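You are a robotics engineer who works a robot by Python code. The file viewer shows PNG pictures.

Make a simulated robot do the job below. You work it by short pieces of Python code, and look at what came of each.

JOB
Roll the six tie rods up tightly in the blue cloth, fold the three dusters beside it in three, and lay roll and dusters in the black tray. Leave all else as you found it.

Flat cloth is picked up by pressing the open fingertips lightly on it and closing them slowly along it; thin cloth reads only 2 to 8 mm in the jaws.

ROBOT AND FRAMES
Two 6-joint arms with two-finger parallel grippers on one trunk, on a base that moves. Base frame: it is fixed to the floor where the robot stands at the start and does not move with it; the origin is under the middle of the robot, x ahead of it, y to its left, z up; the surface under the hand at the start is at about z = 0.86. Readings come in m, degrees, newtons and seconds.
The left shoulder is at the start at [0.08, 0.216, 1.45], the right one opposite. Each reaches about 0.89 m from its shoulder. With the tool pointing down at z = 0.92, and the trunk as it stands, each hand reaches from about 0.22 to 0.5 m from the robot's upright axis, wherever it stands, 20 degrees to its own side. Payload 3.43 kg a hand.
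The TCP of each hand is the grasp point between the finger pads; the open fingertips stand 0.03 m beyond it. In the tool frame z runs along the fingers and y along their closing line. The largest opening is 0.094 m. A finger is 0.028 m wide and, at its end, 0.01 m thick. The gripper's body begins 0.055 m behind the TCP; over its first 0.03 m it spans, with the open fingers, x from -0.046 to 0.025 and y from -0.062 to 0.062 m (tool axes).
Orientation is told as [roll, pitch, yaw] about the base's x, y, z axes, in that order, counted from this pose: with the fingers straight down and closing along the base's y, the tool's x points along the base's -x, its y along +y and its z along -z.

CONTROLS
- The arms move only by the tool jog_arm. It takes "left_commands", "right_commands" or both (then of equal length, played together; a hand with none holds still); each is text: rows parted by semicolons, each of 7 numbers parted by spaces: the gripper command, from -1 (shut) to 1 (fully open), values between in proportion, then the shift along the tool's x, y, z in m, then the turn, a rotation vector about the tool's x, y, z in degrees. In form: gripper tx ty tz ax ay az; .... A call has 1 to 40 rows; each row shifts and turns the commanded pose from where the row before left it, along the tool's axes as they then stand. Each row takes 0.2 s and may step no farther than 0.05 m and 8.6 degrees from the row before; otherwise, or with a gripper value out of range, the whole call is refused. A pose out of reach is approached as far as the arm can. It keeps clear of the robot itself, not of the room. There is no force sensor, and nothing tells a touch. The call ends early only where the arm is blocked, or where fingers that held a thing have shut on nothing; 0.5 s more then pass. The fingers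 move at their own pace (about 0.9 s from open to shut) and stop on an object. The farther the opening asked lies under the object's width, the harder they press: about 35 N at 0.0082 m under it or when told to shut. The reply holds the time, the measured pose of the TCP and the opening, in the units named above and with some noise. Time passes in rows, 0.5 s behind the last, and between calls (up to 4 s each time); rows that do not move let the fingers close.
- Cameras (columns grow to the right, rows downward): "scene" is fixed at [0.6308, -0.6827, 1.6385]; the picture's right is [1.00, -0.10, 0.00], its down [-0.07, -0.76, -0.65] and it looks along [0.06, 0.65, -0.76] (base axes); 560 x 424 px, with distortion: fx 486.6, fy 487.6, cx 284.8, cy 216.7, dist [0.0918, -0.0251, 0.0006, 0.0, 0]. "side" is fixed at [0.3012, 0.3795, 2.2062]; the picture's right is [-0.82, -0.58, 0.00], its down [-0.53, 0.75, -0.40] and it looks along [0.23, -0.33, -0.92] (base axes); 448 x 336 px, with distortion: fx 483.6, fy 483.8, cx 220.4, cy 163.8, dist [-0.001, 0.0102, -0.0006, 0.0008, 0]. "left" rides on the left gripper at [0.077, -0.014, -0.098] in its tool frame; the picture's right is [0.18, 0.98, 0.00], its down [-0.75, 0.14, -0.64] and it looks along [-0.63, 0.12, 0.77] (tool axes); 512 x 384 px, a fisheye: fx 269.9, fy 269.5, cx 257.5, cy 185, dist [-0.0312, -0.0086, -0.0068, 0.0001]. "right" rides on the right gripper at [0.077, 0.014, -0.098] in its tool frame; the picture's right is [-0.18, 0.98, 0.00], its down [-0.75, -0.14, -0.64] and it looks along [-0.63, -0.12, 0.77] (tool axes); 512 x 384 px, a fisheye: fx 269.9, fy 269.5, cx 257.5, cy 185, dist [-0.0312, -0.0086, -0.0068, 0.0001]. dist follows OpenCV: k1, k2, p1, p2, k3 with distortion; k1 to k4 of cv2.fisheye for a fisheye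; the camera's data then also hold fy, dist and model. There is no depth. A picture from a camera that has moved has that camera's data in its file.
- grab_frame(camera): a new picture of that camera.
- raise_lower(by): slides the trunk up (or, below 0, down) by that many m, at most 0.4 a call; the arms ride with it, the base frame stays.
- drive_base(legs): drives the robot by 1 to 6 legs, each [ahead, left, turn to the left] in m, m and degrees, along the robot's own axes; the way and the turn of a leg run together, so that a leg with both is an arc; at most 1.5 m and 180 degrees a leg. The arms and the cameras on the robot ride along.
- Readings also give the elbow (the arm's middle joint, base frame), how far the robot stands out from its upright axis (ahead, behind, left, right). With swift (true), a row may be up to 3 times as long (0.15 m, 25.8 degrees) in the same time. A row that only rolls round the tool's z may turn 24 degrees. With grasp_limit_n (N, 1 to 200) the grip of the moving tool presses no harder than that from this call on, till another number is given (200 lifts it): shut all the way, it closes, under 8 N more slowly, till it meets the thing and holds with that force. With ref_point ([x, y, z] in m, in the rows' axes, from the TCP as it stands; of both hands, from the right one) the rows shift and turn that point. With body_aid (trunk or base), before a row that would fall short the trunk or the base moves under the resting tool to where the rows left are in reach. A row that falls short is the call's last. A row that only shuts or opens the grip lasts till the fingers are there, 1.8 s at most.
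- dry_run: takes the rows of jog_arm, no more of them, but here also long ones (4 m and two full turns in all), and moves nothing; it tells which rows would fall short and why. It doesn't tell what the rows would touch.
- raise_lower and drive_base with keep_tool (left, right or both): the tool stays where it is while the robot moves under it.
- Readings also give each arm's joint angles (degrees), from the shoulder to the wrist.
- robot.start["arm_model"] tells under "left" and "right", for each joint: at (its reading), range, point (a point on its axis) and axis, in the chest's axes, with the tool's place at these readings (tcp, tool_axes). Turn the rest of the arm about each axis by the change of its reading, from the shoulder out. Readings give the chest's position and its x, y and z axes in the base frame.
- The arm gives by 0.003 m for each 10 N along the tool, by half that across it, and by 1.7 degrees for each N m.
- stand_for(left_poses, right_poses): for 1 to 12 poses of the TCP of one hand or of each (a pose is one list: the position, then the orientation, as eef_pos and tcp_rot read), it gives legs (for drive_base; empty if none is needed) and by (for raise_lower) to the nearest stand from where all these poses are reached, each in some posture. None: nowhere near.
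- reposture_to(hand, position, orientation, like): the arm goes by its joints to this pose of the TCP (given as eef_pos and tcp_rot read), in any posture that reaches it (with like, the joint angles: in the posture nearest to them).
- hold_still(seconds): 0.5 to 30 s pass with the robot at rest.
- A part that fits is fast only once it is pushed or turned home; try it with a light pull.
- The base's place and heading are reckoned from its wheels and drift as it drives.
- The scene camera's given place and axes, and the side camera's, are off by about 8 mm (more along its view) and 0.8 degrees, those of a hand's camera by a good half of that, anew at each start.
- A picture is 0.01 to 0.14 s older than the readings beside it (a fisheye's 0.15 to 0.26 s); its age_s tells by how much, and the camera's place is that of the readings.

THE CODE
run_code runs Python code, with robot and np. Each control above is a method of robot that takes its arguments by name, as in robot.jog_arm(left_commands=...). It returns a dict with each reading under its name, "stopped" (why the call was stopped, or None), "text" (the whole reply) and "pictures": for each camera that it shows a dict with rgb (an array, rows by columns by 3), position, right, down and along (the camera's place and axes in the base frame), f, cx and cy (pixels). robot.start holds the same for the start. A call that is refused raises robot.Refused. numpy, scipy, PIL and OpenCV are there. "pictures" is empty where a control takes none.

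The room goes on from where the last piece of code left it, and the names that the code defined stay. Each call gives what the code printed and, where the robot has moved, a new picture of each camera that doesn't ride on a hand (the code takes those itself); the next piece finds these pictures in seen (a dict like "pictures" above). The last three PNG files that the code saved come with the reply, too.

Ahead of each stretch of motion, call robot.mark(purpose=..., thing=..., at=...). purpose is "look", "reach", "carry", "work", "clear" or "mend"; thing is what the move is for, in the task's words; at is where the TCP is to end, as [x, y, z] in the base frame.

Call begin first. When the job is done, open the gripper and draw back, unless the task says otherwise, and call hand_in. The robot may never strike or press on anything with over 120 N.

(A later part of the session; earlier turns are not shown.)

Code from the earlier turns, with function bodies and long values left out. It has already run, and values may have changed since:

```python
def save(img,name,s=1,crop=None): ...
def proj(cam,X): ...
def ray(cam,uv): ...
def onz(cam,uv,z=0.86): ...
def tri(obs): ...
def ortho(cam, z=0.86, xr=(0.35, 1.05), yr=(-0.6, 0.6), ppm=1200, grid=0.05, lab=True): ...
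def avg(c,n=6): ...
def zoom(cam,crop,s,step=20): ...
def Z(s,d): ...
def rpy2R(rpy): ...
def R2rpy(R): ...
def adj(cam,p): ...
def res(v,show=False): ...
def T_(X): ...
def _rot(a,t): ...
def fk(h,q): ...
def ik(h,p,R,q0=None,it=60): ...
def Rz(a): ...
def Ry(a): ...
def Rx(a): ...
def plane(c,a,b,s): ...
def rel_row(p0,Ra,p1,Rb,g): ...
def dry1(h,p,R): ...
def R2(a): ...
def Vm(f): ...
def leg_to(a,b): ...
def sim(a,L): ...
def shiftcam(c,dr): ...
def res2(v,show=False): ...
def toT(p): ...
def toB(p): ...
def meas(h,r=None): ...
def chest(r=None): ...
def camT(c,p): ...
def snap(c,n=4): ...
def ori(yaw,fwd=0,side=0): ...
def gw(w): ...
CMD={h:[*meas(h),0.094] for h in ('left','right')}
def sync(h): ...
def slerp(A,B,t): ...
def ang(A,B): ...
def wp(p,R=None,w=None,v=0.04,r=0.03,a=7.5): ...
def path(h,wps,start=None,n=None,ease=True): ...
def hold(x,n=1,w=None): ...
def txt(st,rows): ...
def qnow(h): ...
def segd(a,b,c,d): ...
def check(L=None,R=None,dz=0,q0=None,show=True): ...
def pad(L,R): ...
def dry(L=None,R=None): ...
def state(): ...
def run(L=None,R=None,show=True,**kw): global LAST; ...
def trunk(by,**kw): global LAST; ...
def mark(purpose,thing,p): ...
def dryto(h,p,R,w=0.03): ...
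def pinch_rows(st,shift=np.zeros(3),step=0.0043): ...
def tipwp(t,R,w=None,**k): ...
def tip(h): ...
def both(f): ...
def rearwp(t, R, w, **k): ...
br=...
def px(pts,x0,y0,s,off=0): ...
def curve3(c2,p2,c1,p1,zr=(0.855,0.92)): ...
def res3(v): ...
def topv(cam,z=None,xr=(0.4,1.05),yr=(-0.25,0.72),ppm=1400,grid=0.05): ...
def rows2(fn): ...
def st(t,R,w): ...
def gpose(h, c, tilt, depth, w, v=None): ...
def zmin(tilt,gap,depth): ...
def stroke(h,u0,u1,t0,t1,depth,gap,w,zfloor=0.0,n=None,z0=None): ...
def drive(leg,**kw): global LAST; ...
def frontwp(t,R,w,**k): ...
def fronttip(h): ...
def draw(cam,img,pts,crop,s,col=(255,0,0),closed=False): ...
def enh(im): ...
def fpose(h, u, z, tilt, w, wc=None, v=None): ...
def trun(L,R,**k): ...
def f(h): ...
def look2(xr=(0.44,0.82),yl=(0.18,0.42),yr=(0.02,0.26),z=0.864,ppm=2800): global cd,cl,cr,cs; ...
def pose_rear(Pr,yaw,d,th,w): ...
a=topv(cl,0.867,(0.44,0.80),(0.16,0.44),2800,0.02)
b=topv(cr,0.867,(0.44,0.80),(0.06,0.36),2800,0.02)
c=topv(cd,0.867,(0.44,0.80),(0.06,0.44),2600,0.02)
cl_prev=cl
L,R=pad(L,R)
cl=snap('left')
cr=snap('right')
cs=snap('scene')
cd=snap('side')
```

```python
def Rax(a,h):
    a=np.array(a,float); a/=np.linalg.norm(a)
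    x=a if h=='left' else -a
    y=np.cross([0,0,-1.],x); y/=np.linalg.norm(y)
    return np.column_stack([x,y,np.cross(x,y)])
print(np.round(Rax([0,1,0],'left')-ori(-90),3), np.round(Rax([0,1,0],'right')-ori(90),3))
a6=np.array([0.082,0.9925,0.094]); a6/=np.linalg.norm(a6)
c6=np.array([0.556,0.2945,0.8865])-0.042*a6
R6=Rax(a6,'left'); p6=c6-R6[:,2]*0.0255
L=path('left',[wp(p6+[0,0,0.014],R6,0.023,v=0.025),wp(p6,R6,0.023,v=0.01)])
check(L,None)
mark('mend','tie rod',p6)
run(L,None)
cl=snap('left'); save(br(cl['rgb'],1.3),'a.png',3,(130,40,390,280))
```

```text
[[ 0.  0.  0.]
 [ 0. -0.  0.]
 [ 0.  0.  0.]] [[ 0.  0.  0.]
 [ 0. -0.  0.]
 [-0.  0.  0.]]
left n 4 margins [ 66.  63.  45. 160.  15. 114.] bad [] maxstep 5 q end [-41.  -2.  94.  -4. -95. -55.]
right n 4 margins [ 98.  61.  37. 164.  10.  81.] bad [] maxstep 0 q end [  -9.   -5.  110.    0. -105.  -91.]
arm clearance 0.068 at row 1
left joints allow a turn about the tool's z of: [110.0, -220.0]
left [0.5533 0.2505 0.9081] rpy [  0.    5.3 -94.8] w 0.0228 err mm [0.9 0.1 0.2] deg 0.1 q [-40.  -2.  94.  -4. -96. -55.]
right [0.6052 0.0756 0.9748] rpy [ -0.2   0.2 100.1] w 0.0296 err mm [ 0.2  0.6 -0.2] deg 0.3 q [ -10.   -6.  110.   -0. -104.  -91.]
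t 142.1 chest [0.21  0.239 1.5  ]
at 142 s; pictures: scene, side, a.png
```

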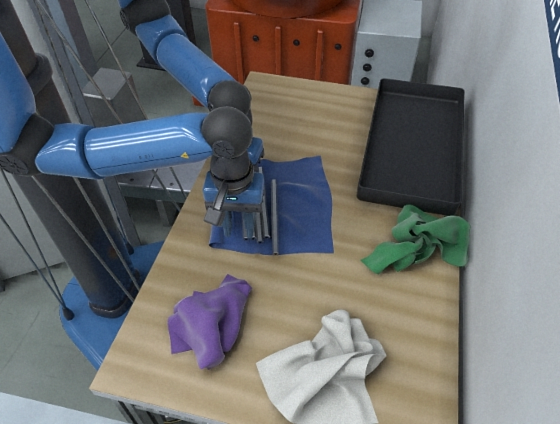

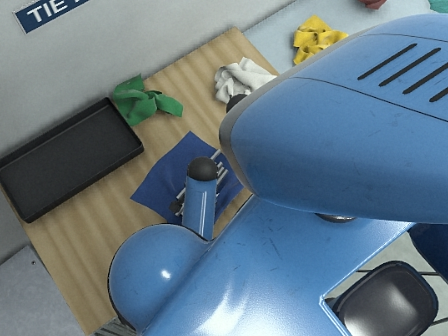

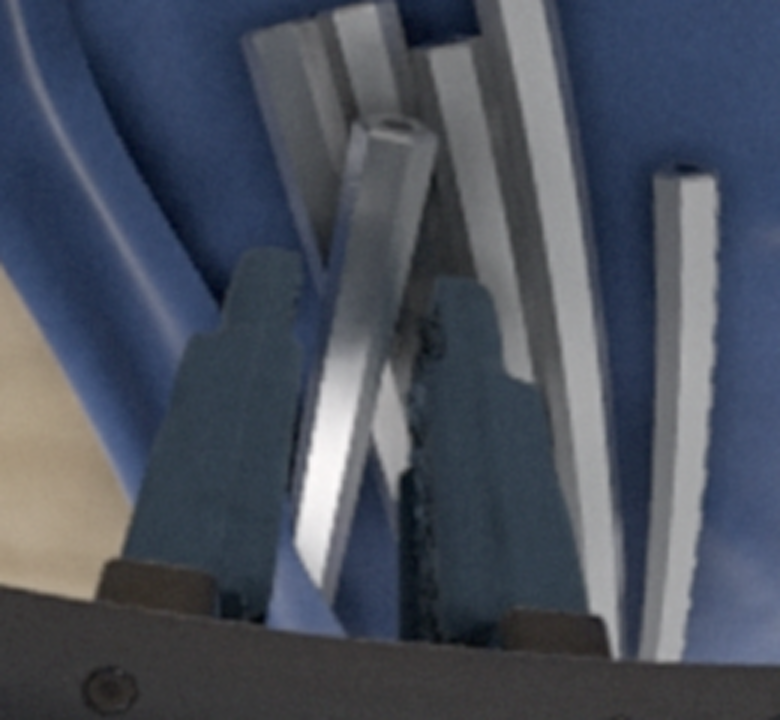

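```python
L=hold(CMD['left'],2,0.0)
run(L,None,grasp_limit_n=35)
a15=np.array([-np.sin(np.radians(15)),np.cos(np.radians(15)),0]); f15=np.array([np.cos(np.radians(15)),np.sin(np.radians(15)),0])
L=path('left',[wp(p6+a6*0.03+[0,0,0.004],R6,0.0,v=0.02),wp(p6+a6*0.11+[0,0,0.012],R6,0.0,v=0.03),wp([0.58,0.48,0.945],ori(-75),0.0,v=0.04)])
R=hold(CMD['right'],4)+path('right',[wp([0.579,0.205,0.935],ori(108.5),0.003,v=0.035)])
L,R=pad(L,R)
check(L,R)
mark('mend','tie rods',[0.579,0.205,0.903])
run(L,R)
cl=snap('left'); cr=snap('right'); cs=snap('scene'); cd=snap('side')
save(br(cl['rgb'],1.3),'a.png',2)
save(br(topv(cr,0.873,(0.50,0.70),(0.08,0.34),3800,0.01),1.3),'b.png')
save(br(cs['rgb'],1.4),'c.png',5,(170,130,360,290))
```

```text
left joints allow a turn about the tool's z of: [110.0, -220.0]
left [0.5534 0.2505 0.9079] rpy [  0.    5.3 -94.8] w 0.0122 err mm [ 1.1  0.  -0. ] deg 0.1 q [-40.  -2.  94.  -4. -95. -55.]
right [0.6052 0.0756 0.9748] rpy [ -0.2   0.2 100.1] w 0.0296 err mm [ 0.2  0.6 -0.2] deg 0.3 q [ -10.   -6.  110.   -0. -104.  -91.]
t 143.1 chest [0.21  0.239 1.5  ]
left n 9 margins [ 68.  55.  38. 159.  16.  92.] bad [] maxstep 8 q end [  5. -10. 109.  -0. -99. -80.]
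right n 9 margins [ 75.  61.  37. 164.  10.  81.] bad [] maxstep 6 q end [-32.  -2. 100.   0. -97. -76.]
arm clearance 0.077 at row 0
left joints allow a turn about the tool's z of: [90.0, -250.0]
right joints allow a turn about the tool's z of: [240.0, -90.0]
left [0.5802 0.4806 0.9448] rpy [  0.1   0.  -75. ] w 0.0122 err mm [ 0.2  0.6 -0.2] deg 0.1 q [  5. -10. 109.   0. -99. -80.]
right [0.5784 0.2054 0.9342] rpy [1.000e-01 2.000e-01 1.087e+02] w 0.0099 err mm [-0.6  0.4 -0.8] deg 0.3 q [-32.  -2. 100.  -0. -97. -76.]
t 146.1 chest [0.21  0.239 1.5  ]
at 146 s; pictures: scene, side, a.png, b.png, c.png
```

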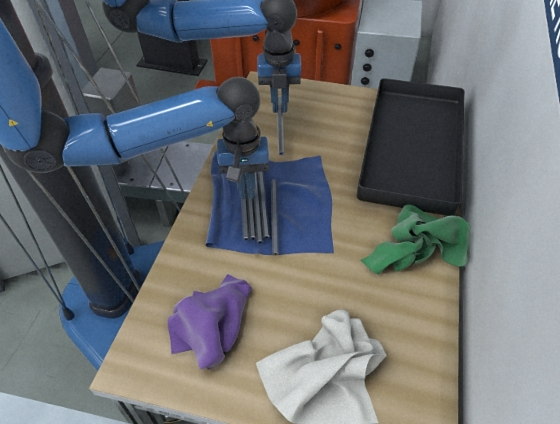

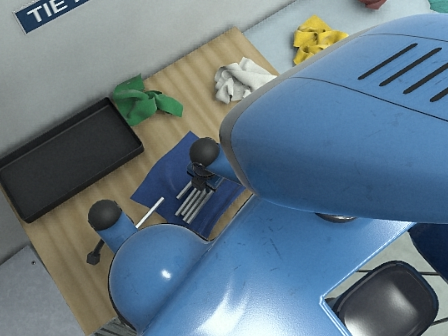

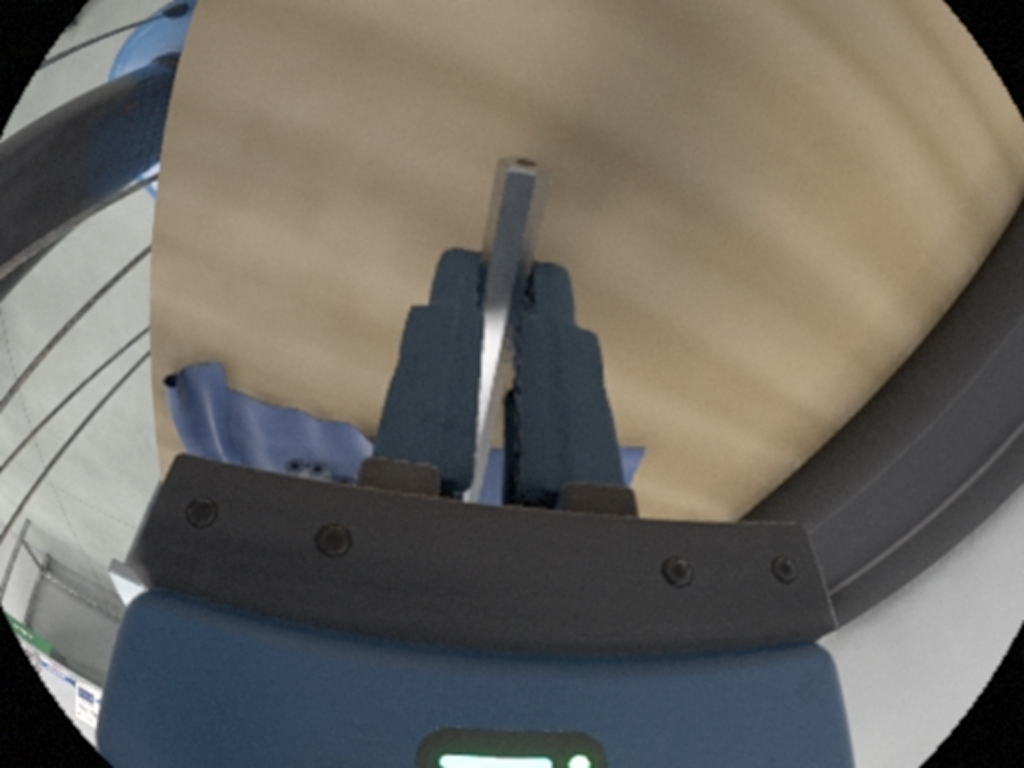

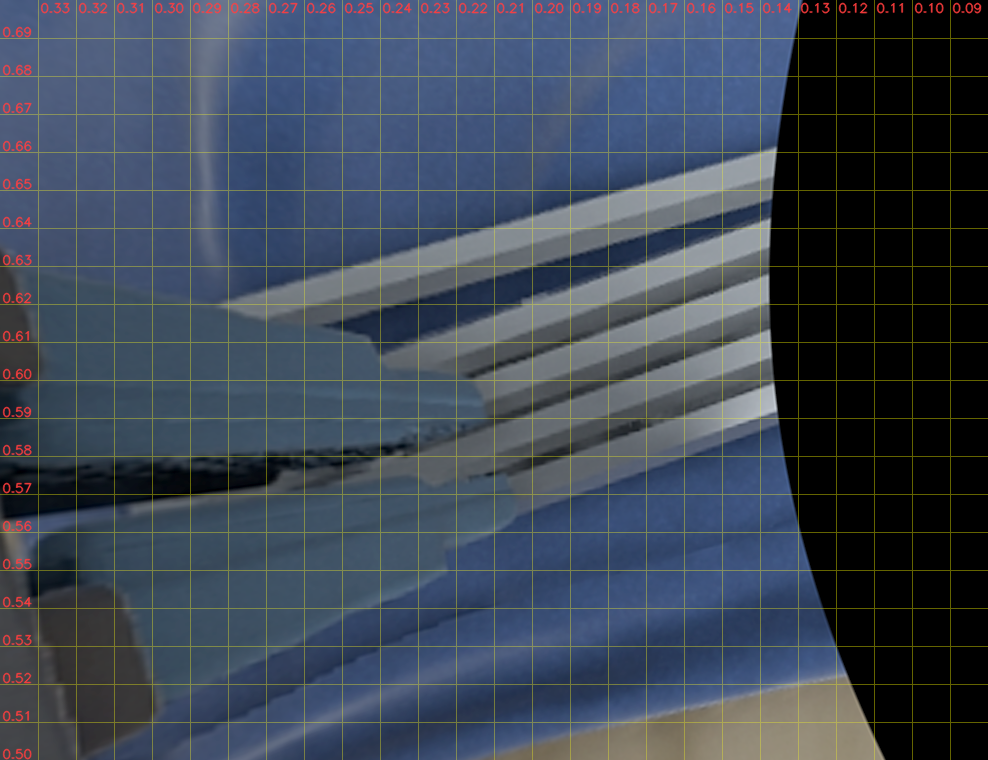

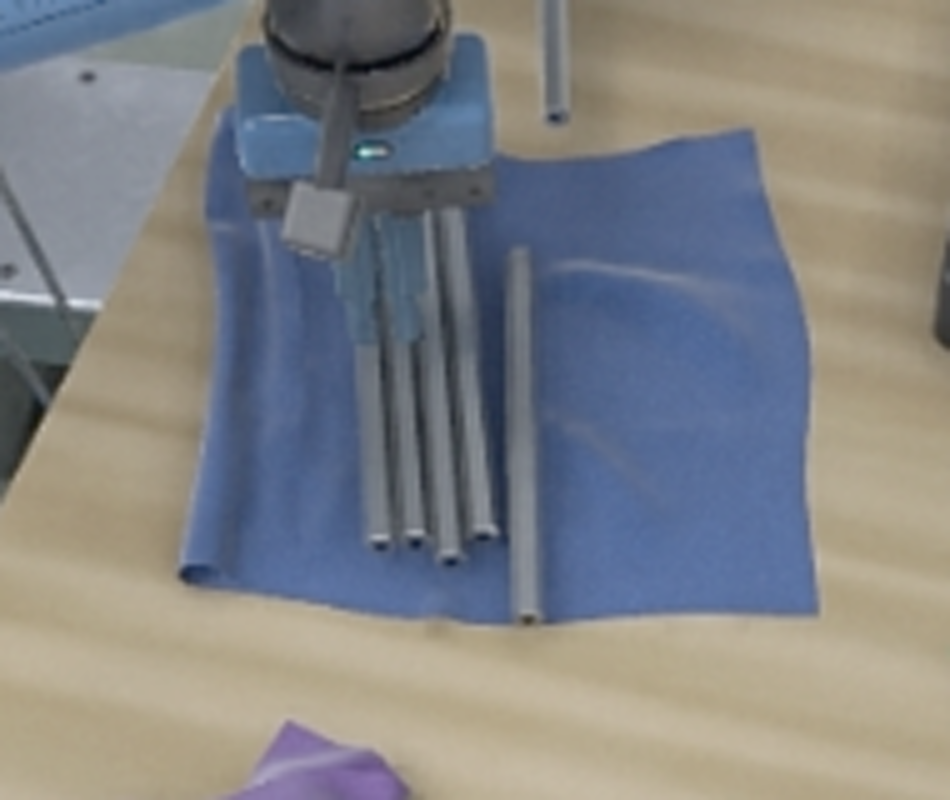

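```python
b0=np.array([0.5763,0.212,0.9016])
R=path('right',[wp(b0+[0,0,0.008],ori(109),0.004,v=0.02),wp(b0,ori(109),0.004,v=0.006)])
R+=hold(R[-1],1)
run(None,R,grasp_limit_n=40)
print(meas('right')[0]-CMD['right'][0])
```

```text
right joints allow a turn about the tool's z of: [240.0, -90.0]
left [0.5799 0.4805 0.9449] rpy [  0.1   0.  -75. ] w 0.0122 err mm [-0.1  0.5 -0.1] deg 0.1 q [  5. -10. 109.   0. -99. -80.]
right [0.5768 0.2125 0.9023] rpy [-1.000e-01  2.000e-01  1.092e+02] w 0.0038 err mm [0.5 0.5 0.7] deg 0.3 q [-33.  -2.  93.  -0. -92. -76.]
t 147.5 chest [0.209 0.238 1.5  ]
[0.00052775 0.00050808 0.0007    ]
at 148 s; pictures: scene, side
```

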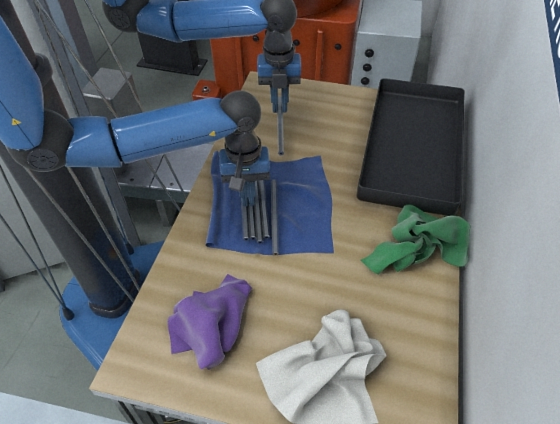

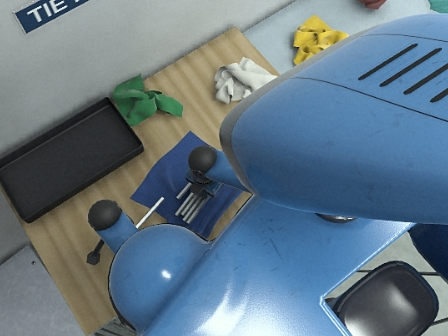

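```python
R=[]
n=8
for i in range(1,n+1):
    s=0.058*i/n
    R.append([np.array([b0[0],b0[1],0.9010])+f15*s/2,ori(109-4*i/n),0.004+s])
R+=hold(R[-1],1)
run(None,R,grasp_limit_n=40)
cr=snap('right'); cs=snap('scene'); cd=snap('side')
save(br(cr['rgb'],1.3),'a.png',2)
save(br(topv(cs,0.873,(0.46,0.80),(0.06,0.42),2600,0.02),1.3),'b.png')
save(br(cs['rgb'],1.4),'c.png',5,(170,130,360,290))
```

```text
right joints allow a turn about the tool's z of: [240.0, -100.0]
left [0.5796 0.4806 0.9451] rpy [  0.1   0.  -75. ] w 0.0122 err mm [-0.4  0.6  0.1] deg 0.1 q [  5. -10. 109.   0. -99. -80.]
right [0.603  0.2197 0.9023] rpy [  0.    0.  105.2] w 0.0619 err mm [-1.3  0.2  1.3] deg 0.2 q [-32.   2.  88.   0. -91. -73.]
t 149.5 chest [0.208 0.239 1.5  ]
at 149 s; pictures: scene, side, a.png, b.png, c.png
```

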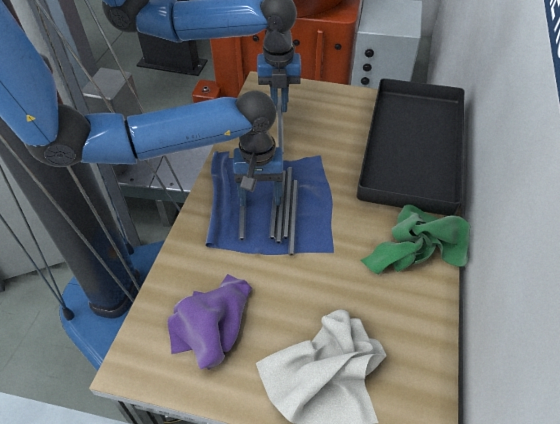

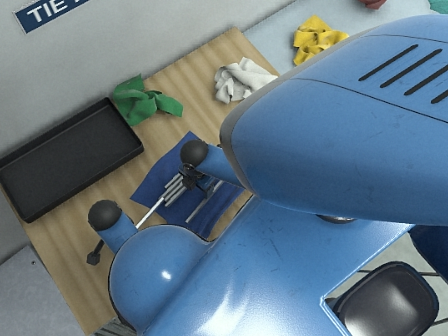

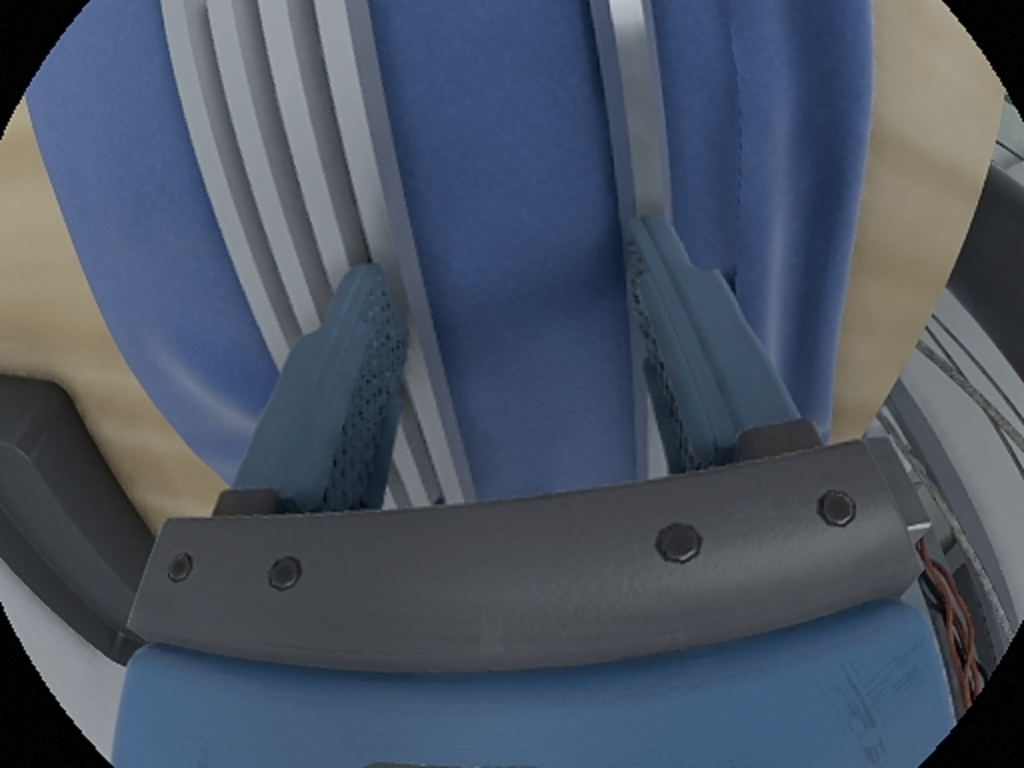

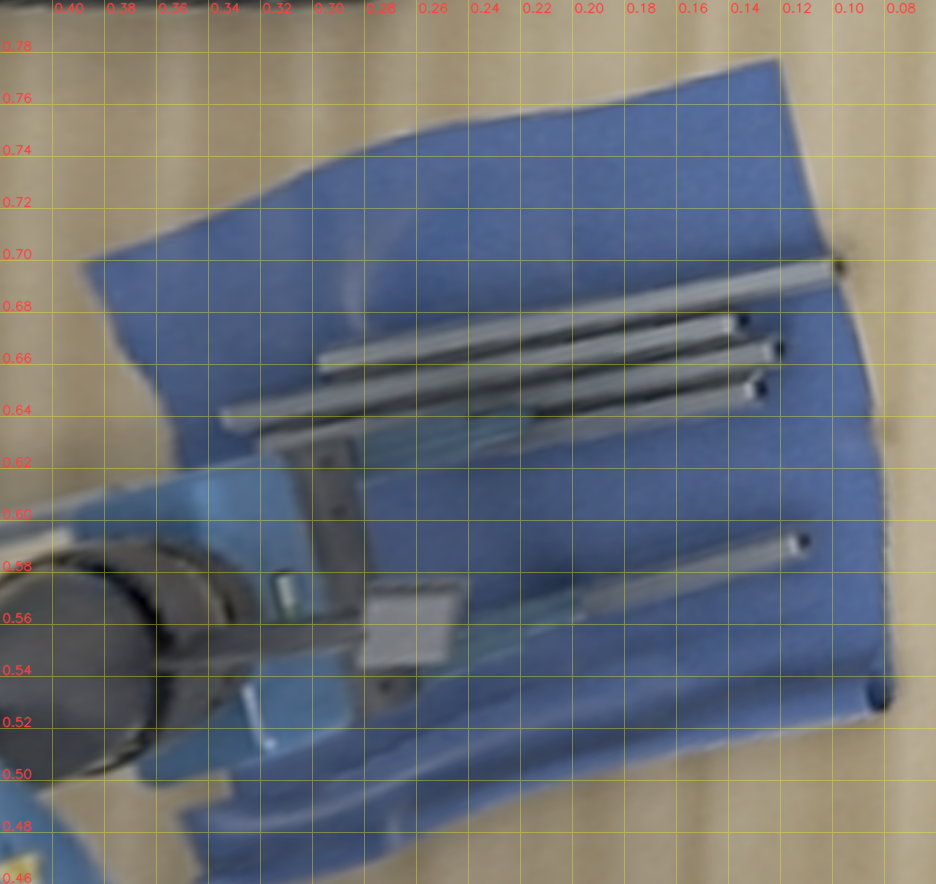

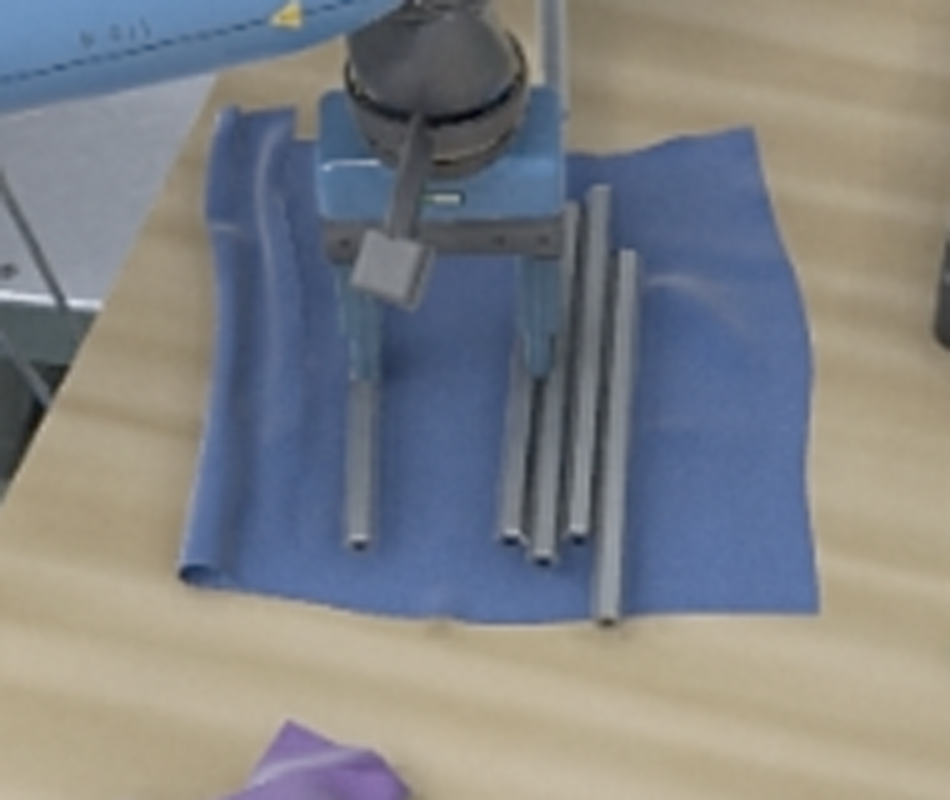

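```python
R=path('right',[wp(CMD['right'][0]+[0,0,0.015],ori(105),0.06,v=0.02),wp([0.690,0.112,0.925],ori(101),0.022,v=0.035)])
L=hold(CMD['left'],2)+path('left',[wp([0.6214,0.286,0.925],ori(-79),0.0,v=0.04)])
L,R=pad(L,R)
check(L,R)
mark('carry','tie rod',[0.6214,0.286,0.9045])
run(L,R)
cl=snap('left'); cr=snap('right'); cs=snap('scene'); cd=snap('side')
save(br(topv(cl,0.873,(0.58,0.70),(0.20,0.37),5500,0.01),1.3),'a.png')
save(br(topv(cr,0.873,(0.62,0.74),(0.07,0.24),5500,0.01),1.3),'b.png')
save(br(cs['rgb'],1.4),'c.png',5,(170,130,360,290))
```

```text
left n 8 margins [ 80.  56.  38. 164.  16.  92.] bad [] maxstep 7 q end [-27.   3.  92.   0. -95. -52.]
right n 8 margins [ 75.  68.  57. 164.  21.  83.] bad [] maxstep 5 q end [-12.   9.  85.   0. -94. -89.]
arm clearance 0.081 at row 7
left joints allow a turn about the tool's z of: [120.0, -220.0]
right joints allow a turn about the tool's z of: [260.0, -80.0]
left [0.6222 0.2862 0.9248] rpy [  0.   -0.2 -78.9] w 0.0122 err mm [ 0.8  0.2 -0.2] deg 0.2 q [-27.   2.  92.   0. -95. -52.]
right [0.6903 0.1126 0.9248] rpy [  0.2   0.  101.4] w 0.0217 err mm [ 0.3  0.6 -0.2] deg 0.4 q [-12.   9.  85.   0. -94. -89.]
t 151.5 chest [0.21  0.238 1.5  ]
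at 151 s; pictures: scene, side, a.png, b.png, c.png
```

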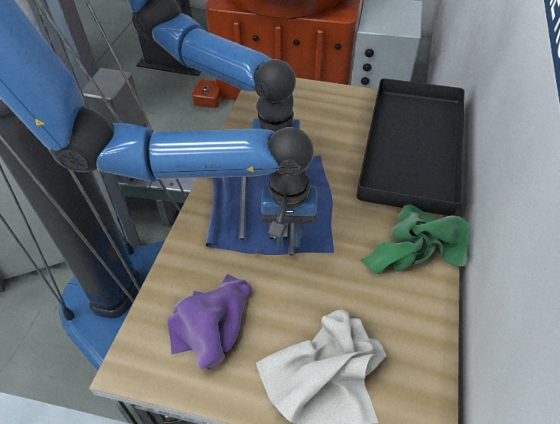

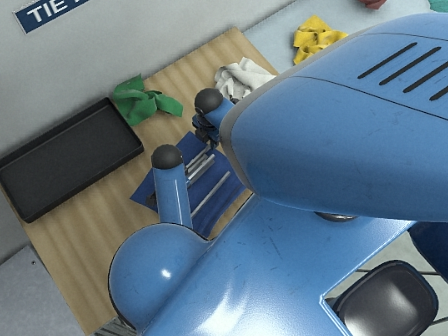

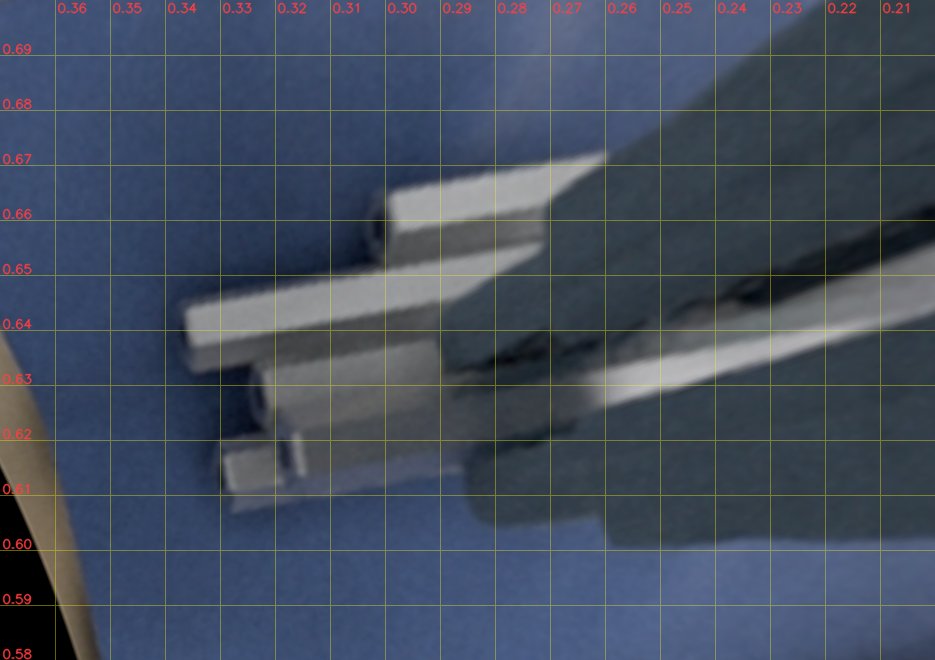

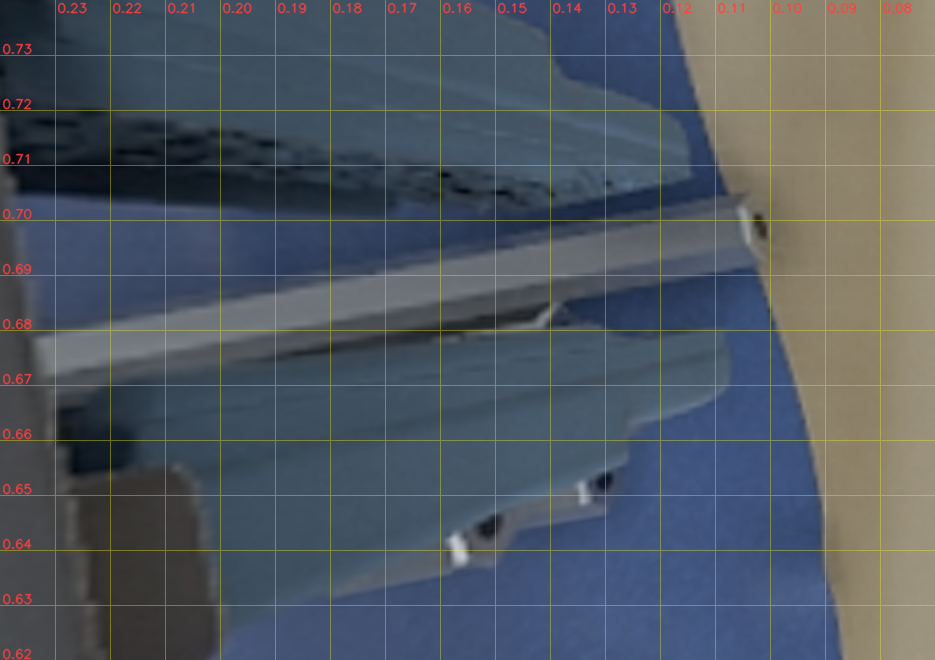

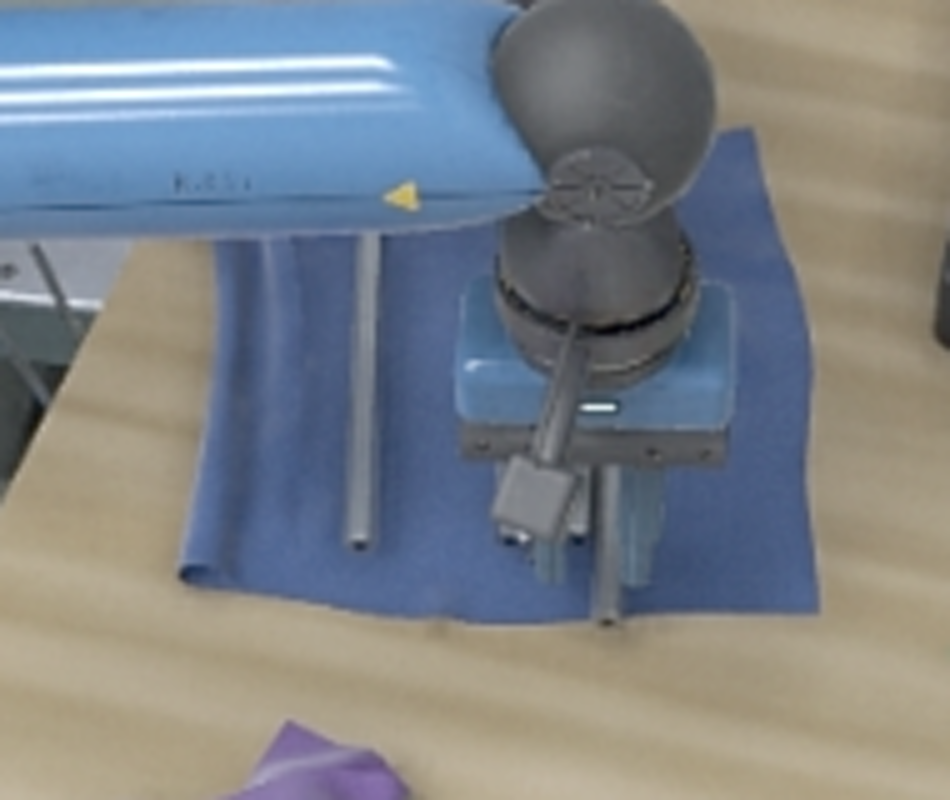

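```python
def re_z(cam,uvmap,z0,z1):
    p=np.array([uvmap[0],uvmap[1],z0]); c=np.array(cam['position'])
    return c+(p-c)*(z1-c[2])/(z0-c[2])
for z in (0.896,0.8995,0.903):
    print(z,'right end hole',np.round(re_z(cr,(0.6445,0.151),0.873,z),4),' top edge',np.round(re_z(cr,(0.640,0.157),0.873,z+0.006),4),' left end top',np.round(re_z(cl,(0.617,0.3155),0.873,z+0.006),4))
print('r4 hole',np.round(re_z(cr,(0.6525,0.130),0.873,0.867),4))
save(zoom(cl,(200,50,340,250),5),'a.png'); save(zoom(cr,(200,90,370,250),5),'b.png')
save(br(topv(cd,0.8995,(0.52,0.74),(0.07,0.37),3200,0.01),1.3),'c.png')
```

```text
0.896 right end hole [0.6522 0.1336 0.896 ]  top edge [0.6506 0.1338 0.902 ]  left end top [0.6131 0.3249 0.902 ]
0.8995 right end hole [0.6534 0.1309 0.8995]  top edge [0.6519 0.131  0.9055]  left end top [0.6126 0.3261 0.9055]
0.903 right end hole [0.6545 0.1282 0.903 ]  top edge [0.6532 0.1282 0.909 ]  left end top [0.6121 0.3272 0.909 ]
r4 hole [0.6508 0.1337 0.867 ]
at 151 s; pictures: a.png, b.png, c.png
```

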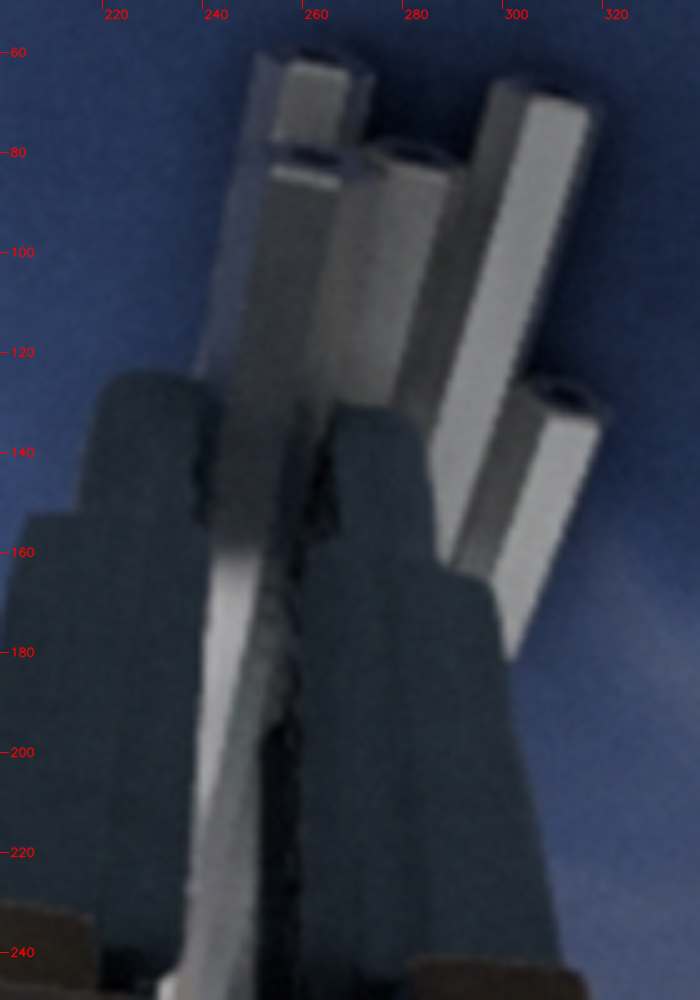

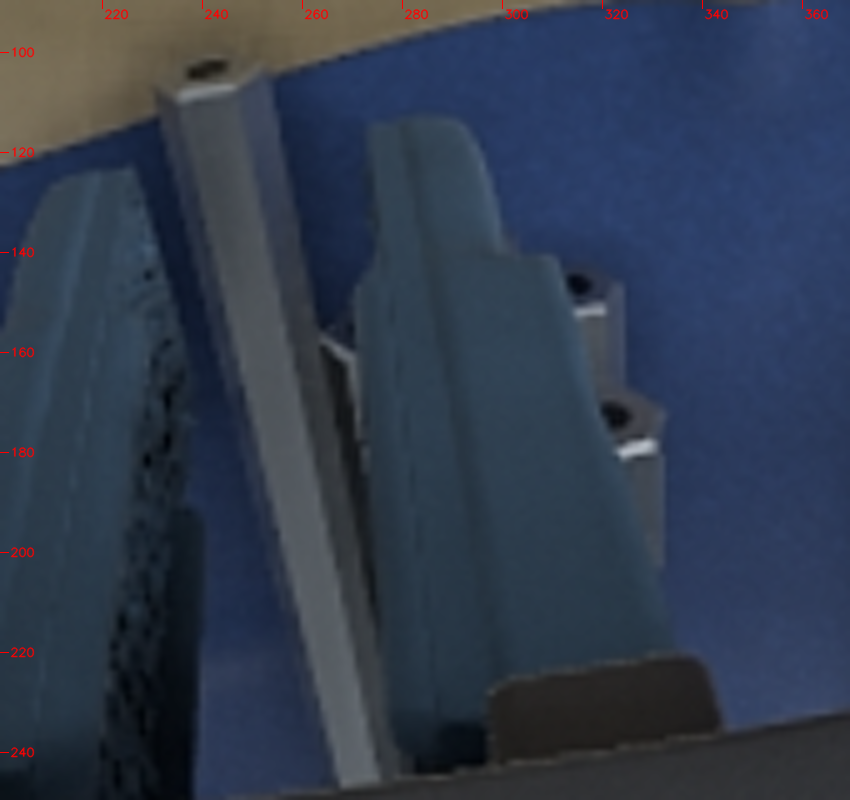

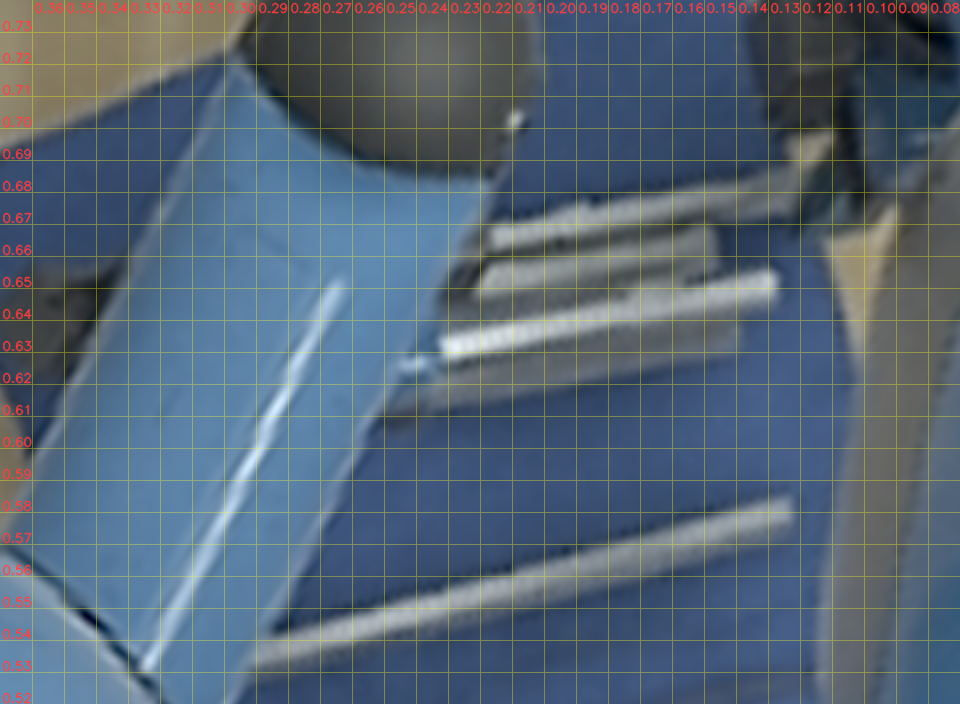

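```python
pl=np.array([0.6222,0.2875,0.9043])
L=path('left',[wp(pl+[0,0,0.007],ori(-80.15),0.0,v=0.012),wp(pl,ori(-80.15),0.0,v=0.004)])
pr=np.array([0.6962,0.1175,0.8927])
R=path('right',[wp(pr+[0,0,0.016],ori(100.7),0.021,v=0.015),wp(pr,ori(100.7),0.021,v=0.008)])
L,R=pad(L,R)
check(L,R)
run(L,R,grasp_limit_n=35)
cl=snap('left'); cr=snap('right')
save(br(zoom(cl,(200,30,340,250),4),1.3),'a.png'); save(br(zoom(cr,(190,70,370,250),5),1.3),'b.png')
save(br(topv(cr,0.885,(0.62,0.72),(0.09,0.20),8000,0.005),1.3),'c.png')
```

```text
left n 5 margins [ 80.  69.  56. 164.  21. 118.] bad [] maxstep 2 q end [-27.   3.  89.   0. -91. -54.]
right n 5 margins [ 94.  75.  63. 164.  22.  84.] bad [] maxstep 3 q end [-13.  10.  77.  -0. -87. -88.]
arm clearance 0.079 at row 2
left joints allow a turn about the tool's z of: [110.0, -220.0]
right joints allow a turn about the tool's z of: [260.0, -80.0]
left [0.6229 0.2878 0.9073] rpy [  0.    0.2 -79.8] w 0.0122 err mm [0.7 0.3 3. ] deg 0.4 q [-27.   3.  89.  -0. -92. -53.]
right [0.6954 0.118  0.8921] rpy [  0.2   0.  100.9] w 0.0217 err mm [-0.8  0.5 -0.6] deg 0.3 q [-13.  10.  77.   0. -87. -88.]
t 152.9 chest [0.209 0.238 1.5  ]
at 153 s; pictures: scene, side, a.png, b.png, c.png
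```

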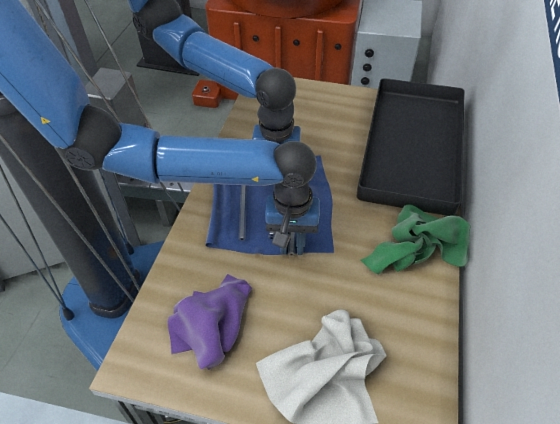

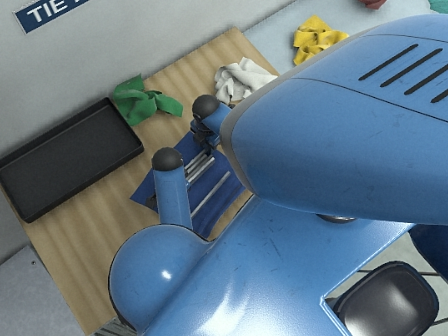

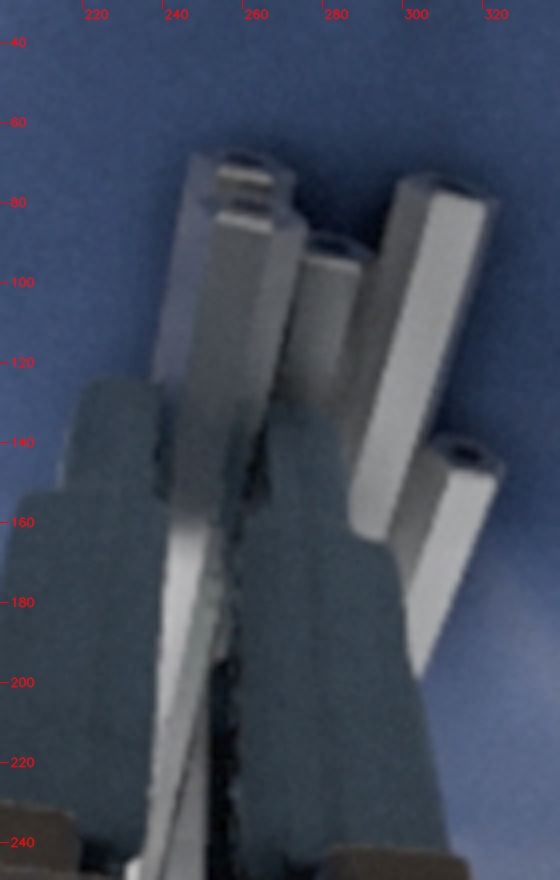

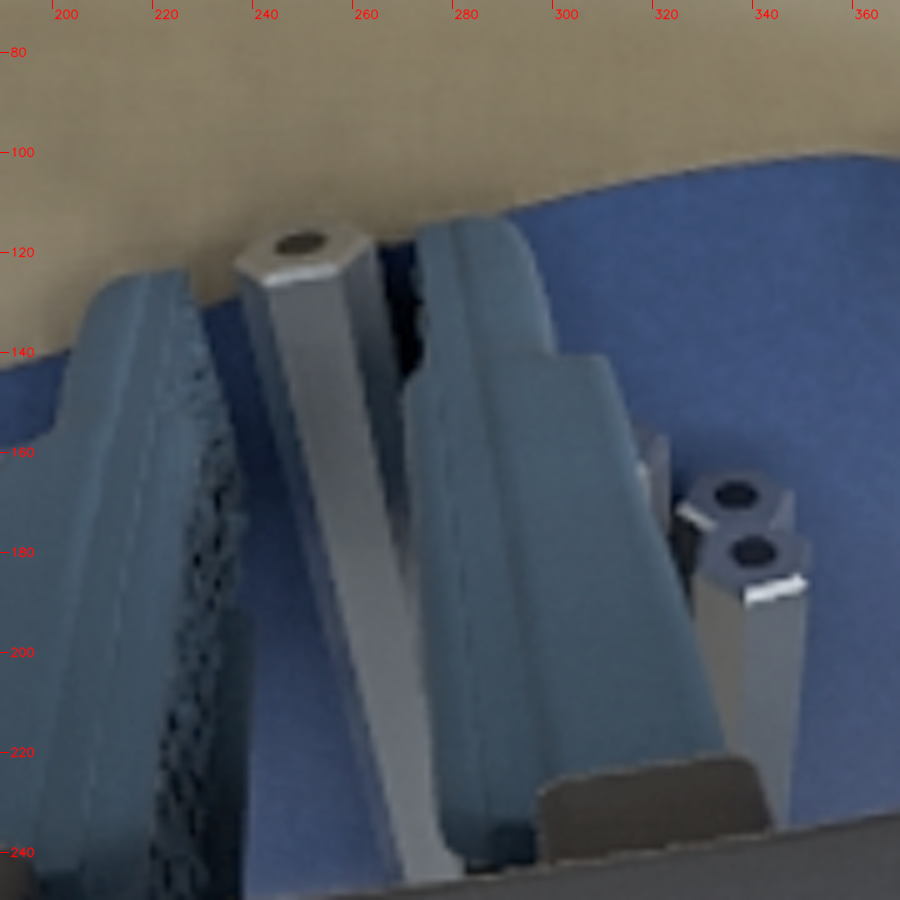

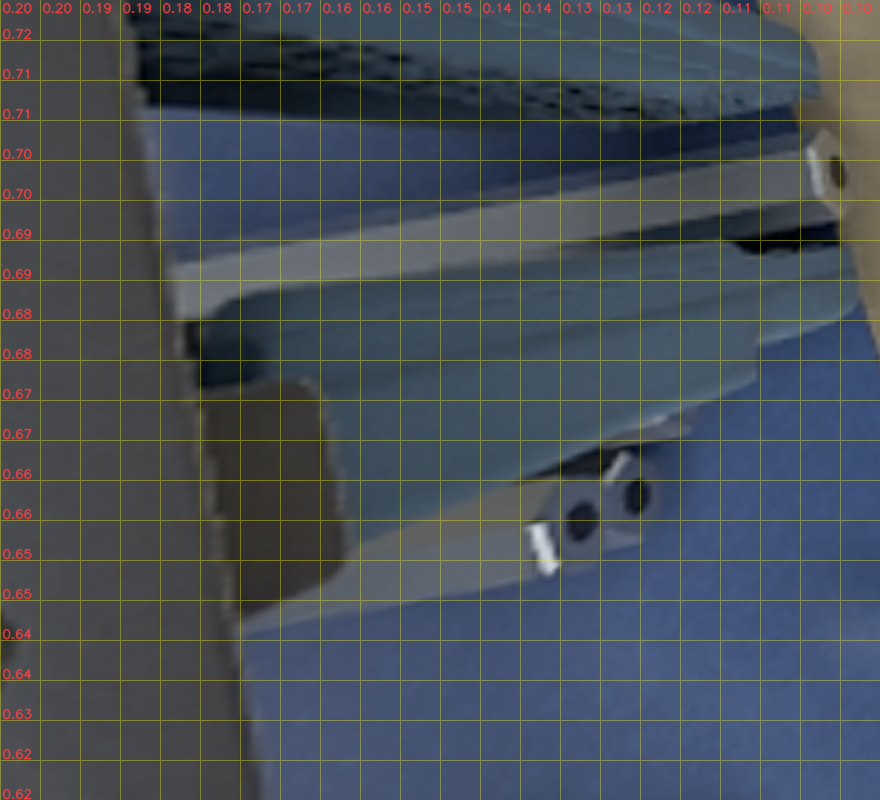

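```python
pl2=pl+[0,0,0.0026]
L=[[pl2,ori(-80.15),0.0],[pl2,ori(-80.15),0.0185],[pl2,ori(-80.15),0.0185]]
R=hold(CMD['right'],3,0.0)
run(L,R,grasp_limit_n=35)
L=path('left',[wp(pl2+[0,0,0.022],ori(-80.15),0.0185,v=0.012),wp([0.548,0.288,0.925],ori(-75),0.024,v=0.03)])
p1=np.array([0.6756,0.1515,0.9045])
R=path('right',[wp(pr+[0.002,0.0,0.006],ori(100.7),0.0,v=0.005),wp(pr+[0.002,0.002,0.026],ori(100.7),0.0,v=0.015),wp(p1+[0,0,0.016],ori(100.5),0.0,v=0.02)])
L,R=pad(L,R)
check(L,R)
mark('carry','tie rod',p1)
run(L,R)
cl=snap('left'); cr=snap('right'); cs=snap('scene'); cd=snap('side')
save(br(topv(cl,0.873,(0.50,0.70),(0.19,0.37),4800,0.01),1.3),'a.png')
save(br(topv(cr,0.885,(0.62,0.72),(0.10,0.24),7000,0.01),1.3),'b.png')
save(br(cs['rgb'],1.4),'c.png',5,(170,130,360,290))
```

```text
left joints allow a turn about the tool's z of: [110.0, -220.0]
right joints allow a turn about the tool's z of: [260.0, -80.0]
left [0.6232 0.2878 0.9067] rpy [  0.    0.1 -80.1] w 0.0182 err mm [ 1.   0.3 -0.2] deg 0.1 q [-27.   3.  89.  -0. -92. -54.]
right [0.6967 0.1182 0.8924] rpy [2.000e-01 1.000e-01 1.009e+02] w 0.0125 err mm [ 0.5  0.7 -0.3] deg 0.3 q [-13.  10.  77.  -0. -87. -88.]
t 153.7 chest [0.21  0.239 1.5  ]
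left n 6 margins [ 74.  58.  44. 164.  19. 118.] bad [] maxstep 5 q end [-33.  -8. 103.  -0. -96. -42.]
right n 6 margins [ 89.  74.  62. 164.  22.  84.] bad [] maxstep 3 q end [-18.   8.  85.   0. -93. -82.]
arm clearance 0.066 at row 5
left joints allow a turn about the tool's z of: [130.0, -210.0]
right joints allow a turn about the tool's z of: [250.0, -90.0]
left [0.5488 0.2886 0.9244] rpy [  0.    0.1 -75. ] w 0.0232 err mm [ 0.8  0.6 -0.6] deg 0.1 q [-33.  -8. 103.   0. -96. -42.]
right [0.6759 0.1518 0.9198] rpy [2.000e-01 1.000e-01 1.009e+02] w 0.0125 err mm [ 0.3  0.3 -0.7] deg 0.4 q [-18.   8.  85.  -0. -93. -82.]
t 155.4 chest [0.21  0.238 1.5  ]
at 155 s; pictures: scene, side, a.png, b.png, c.png
```

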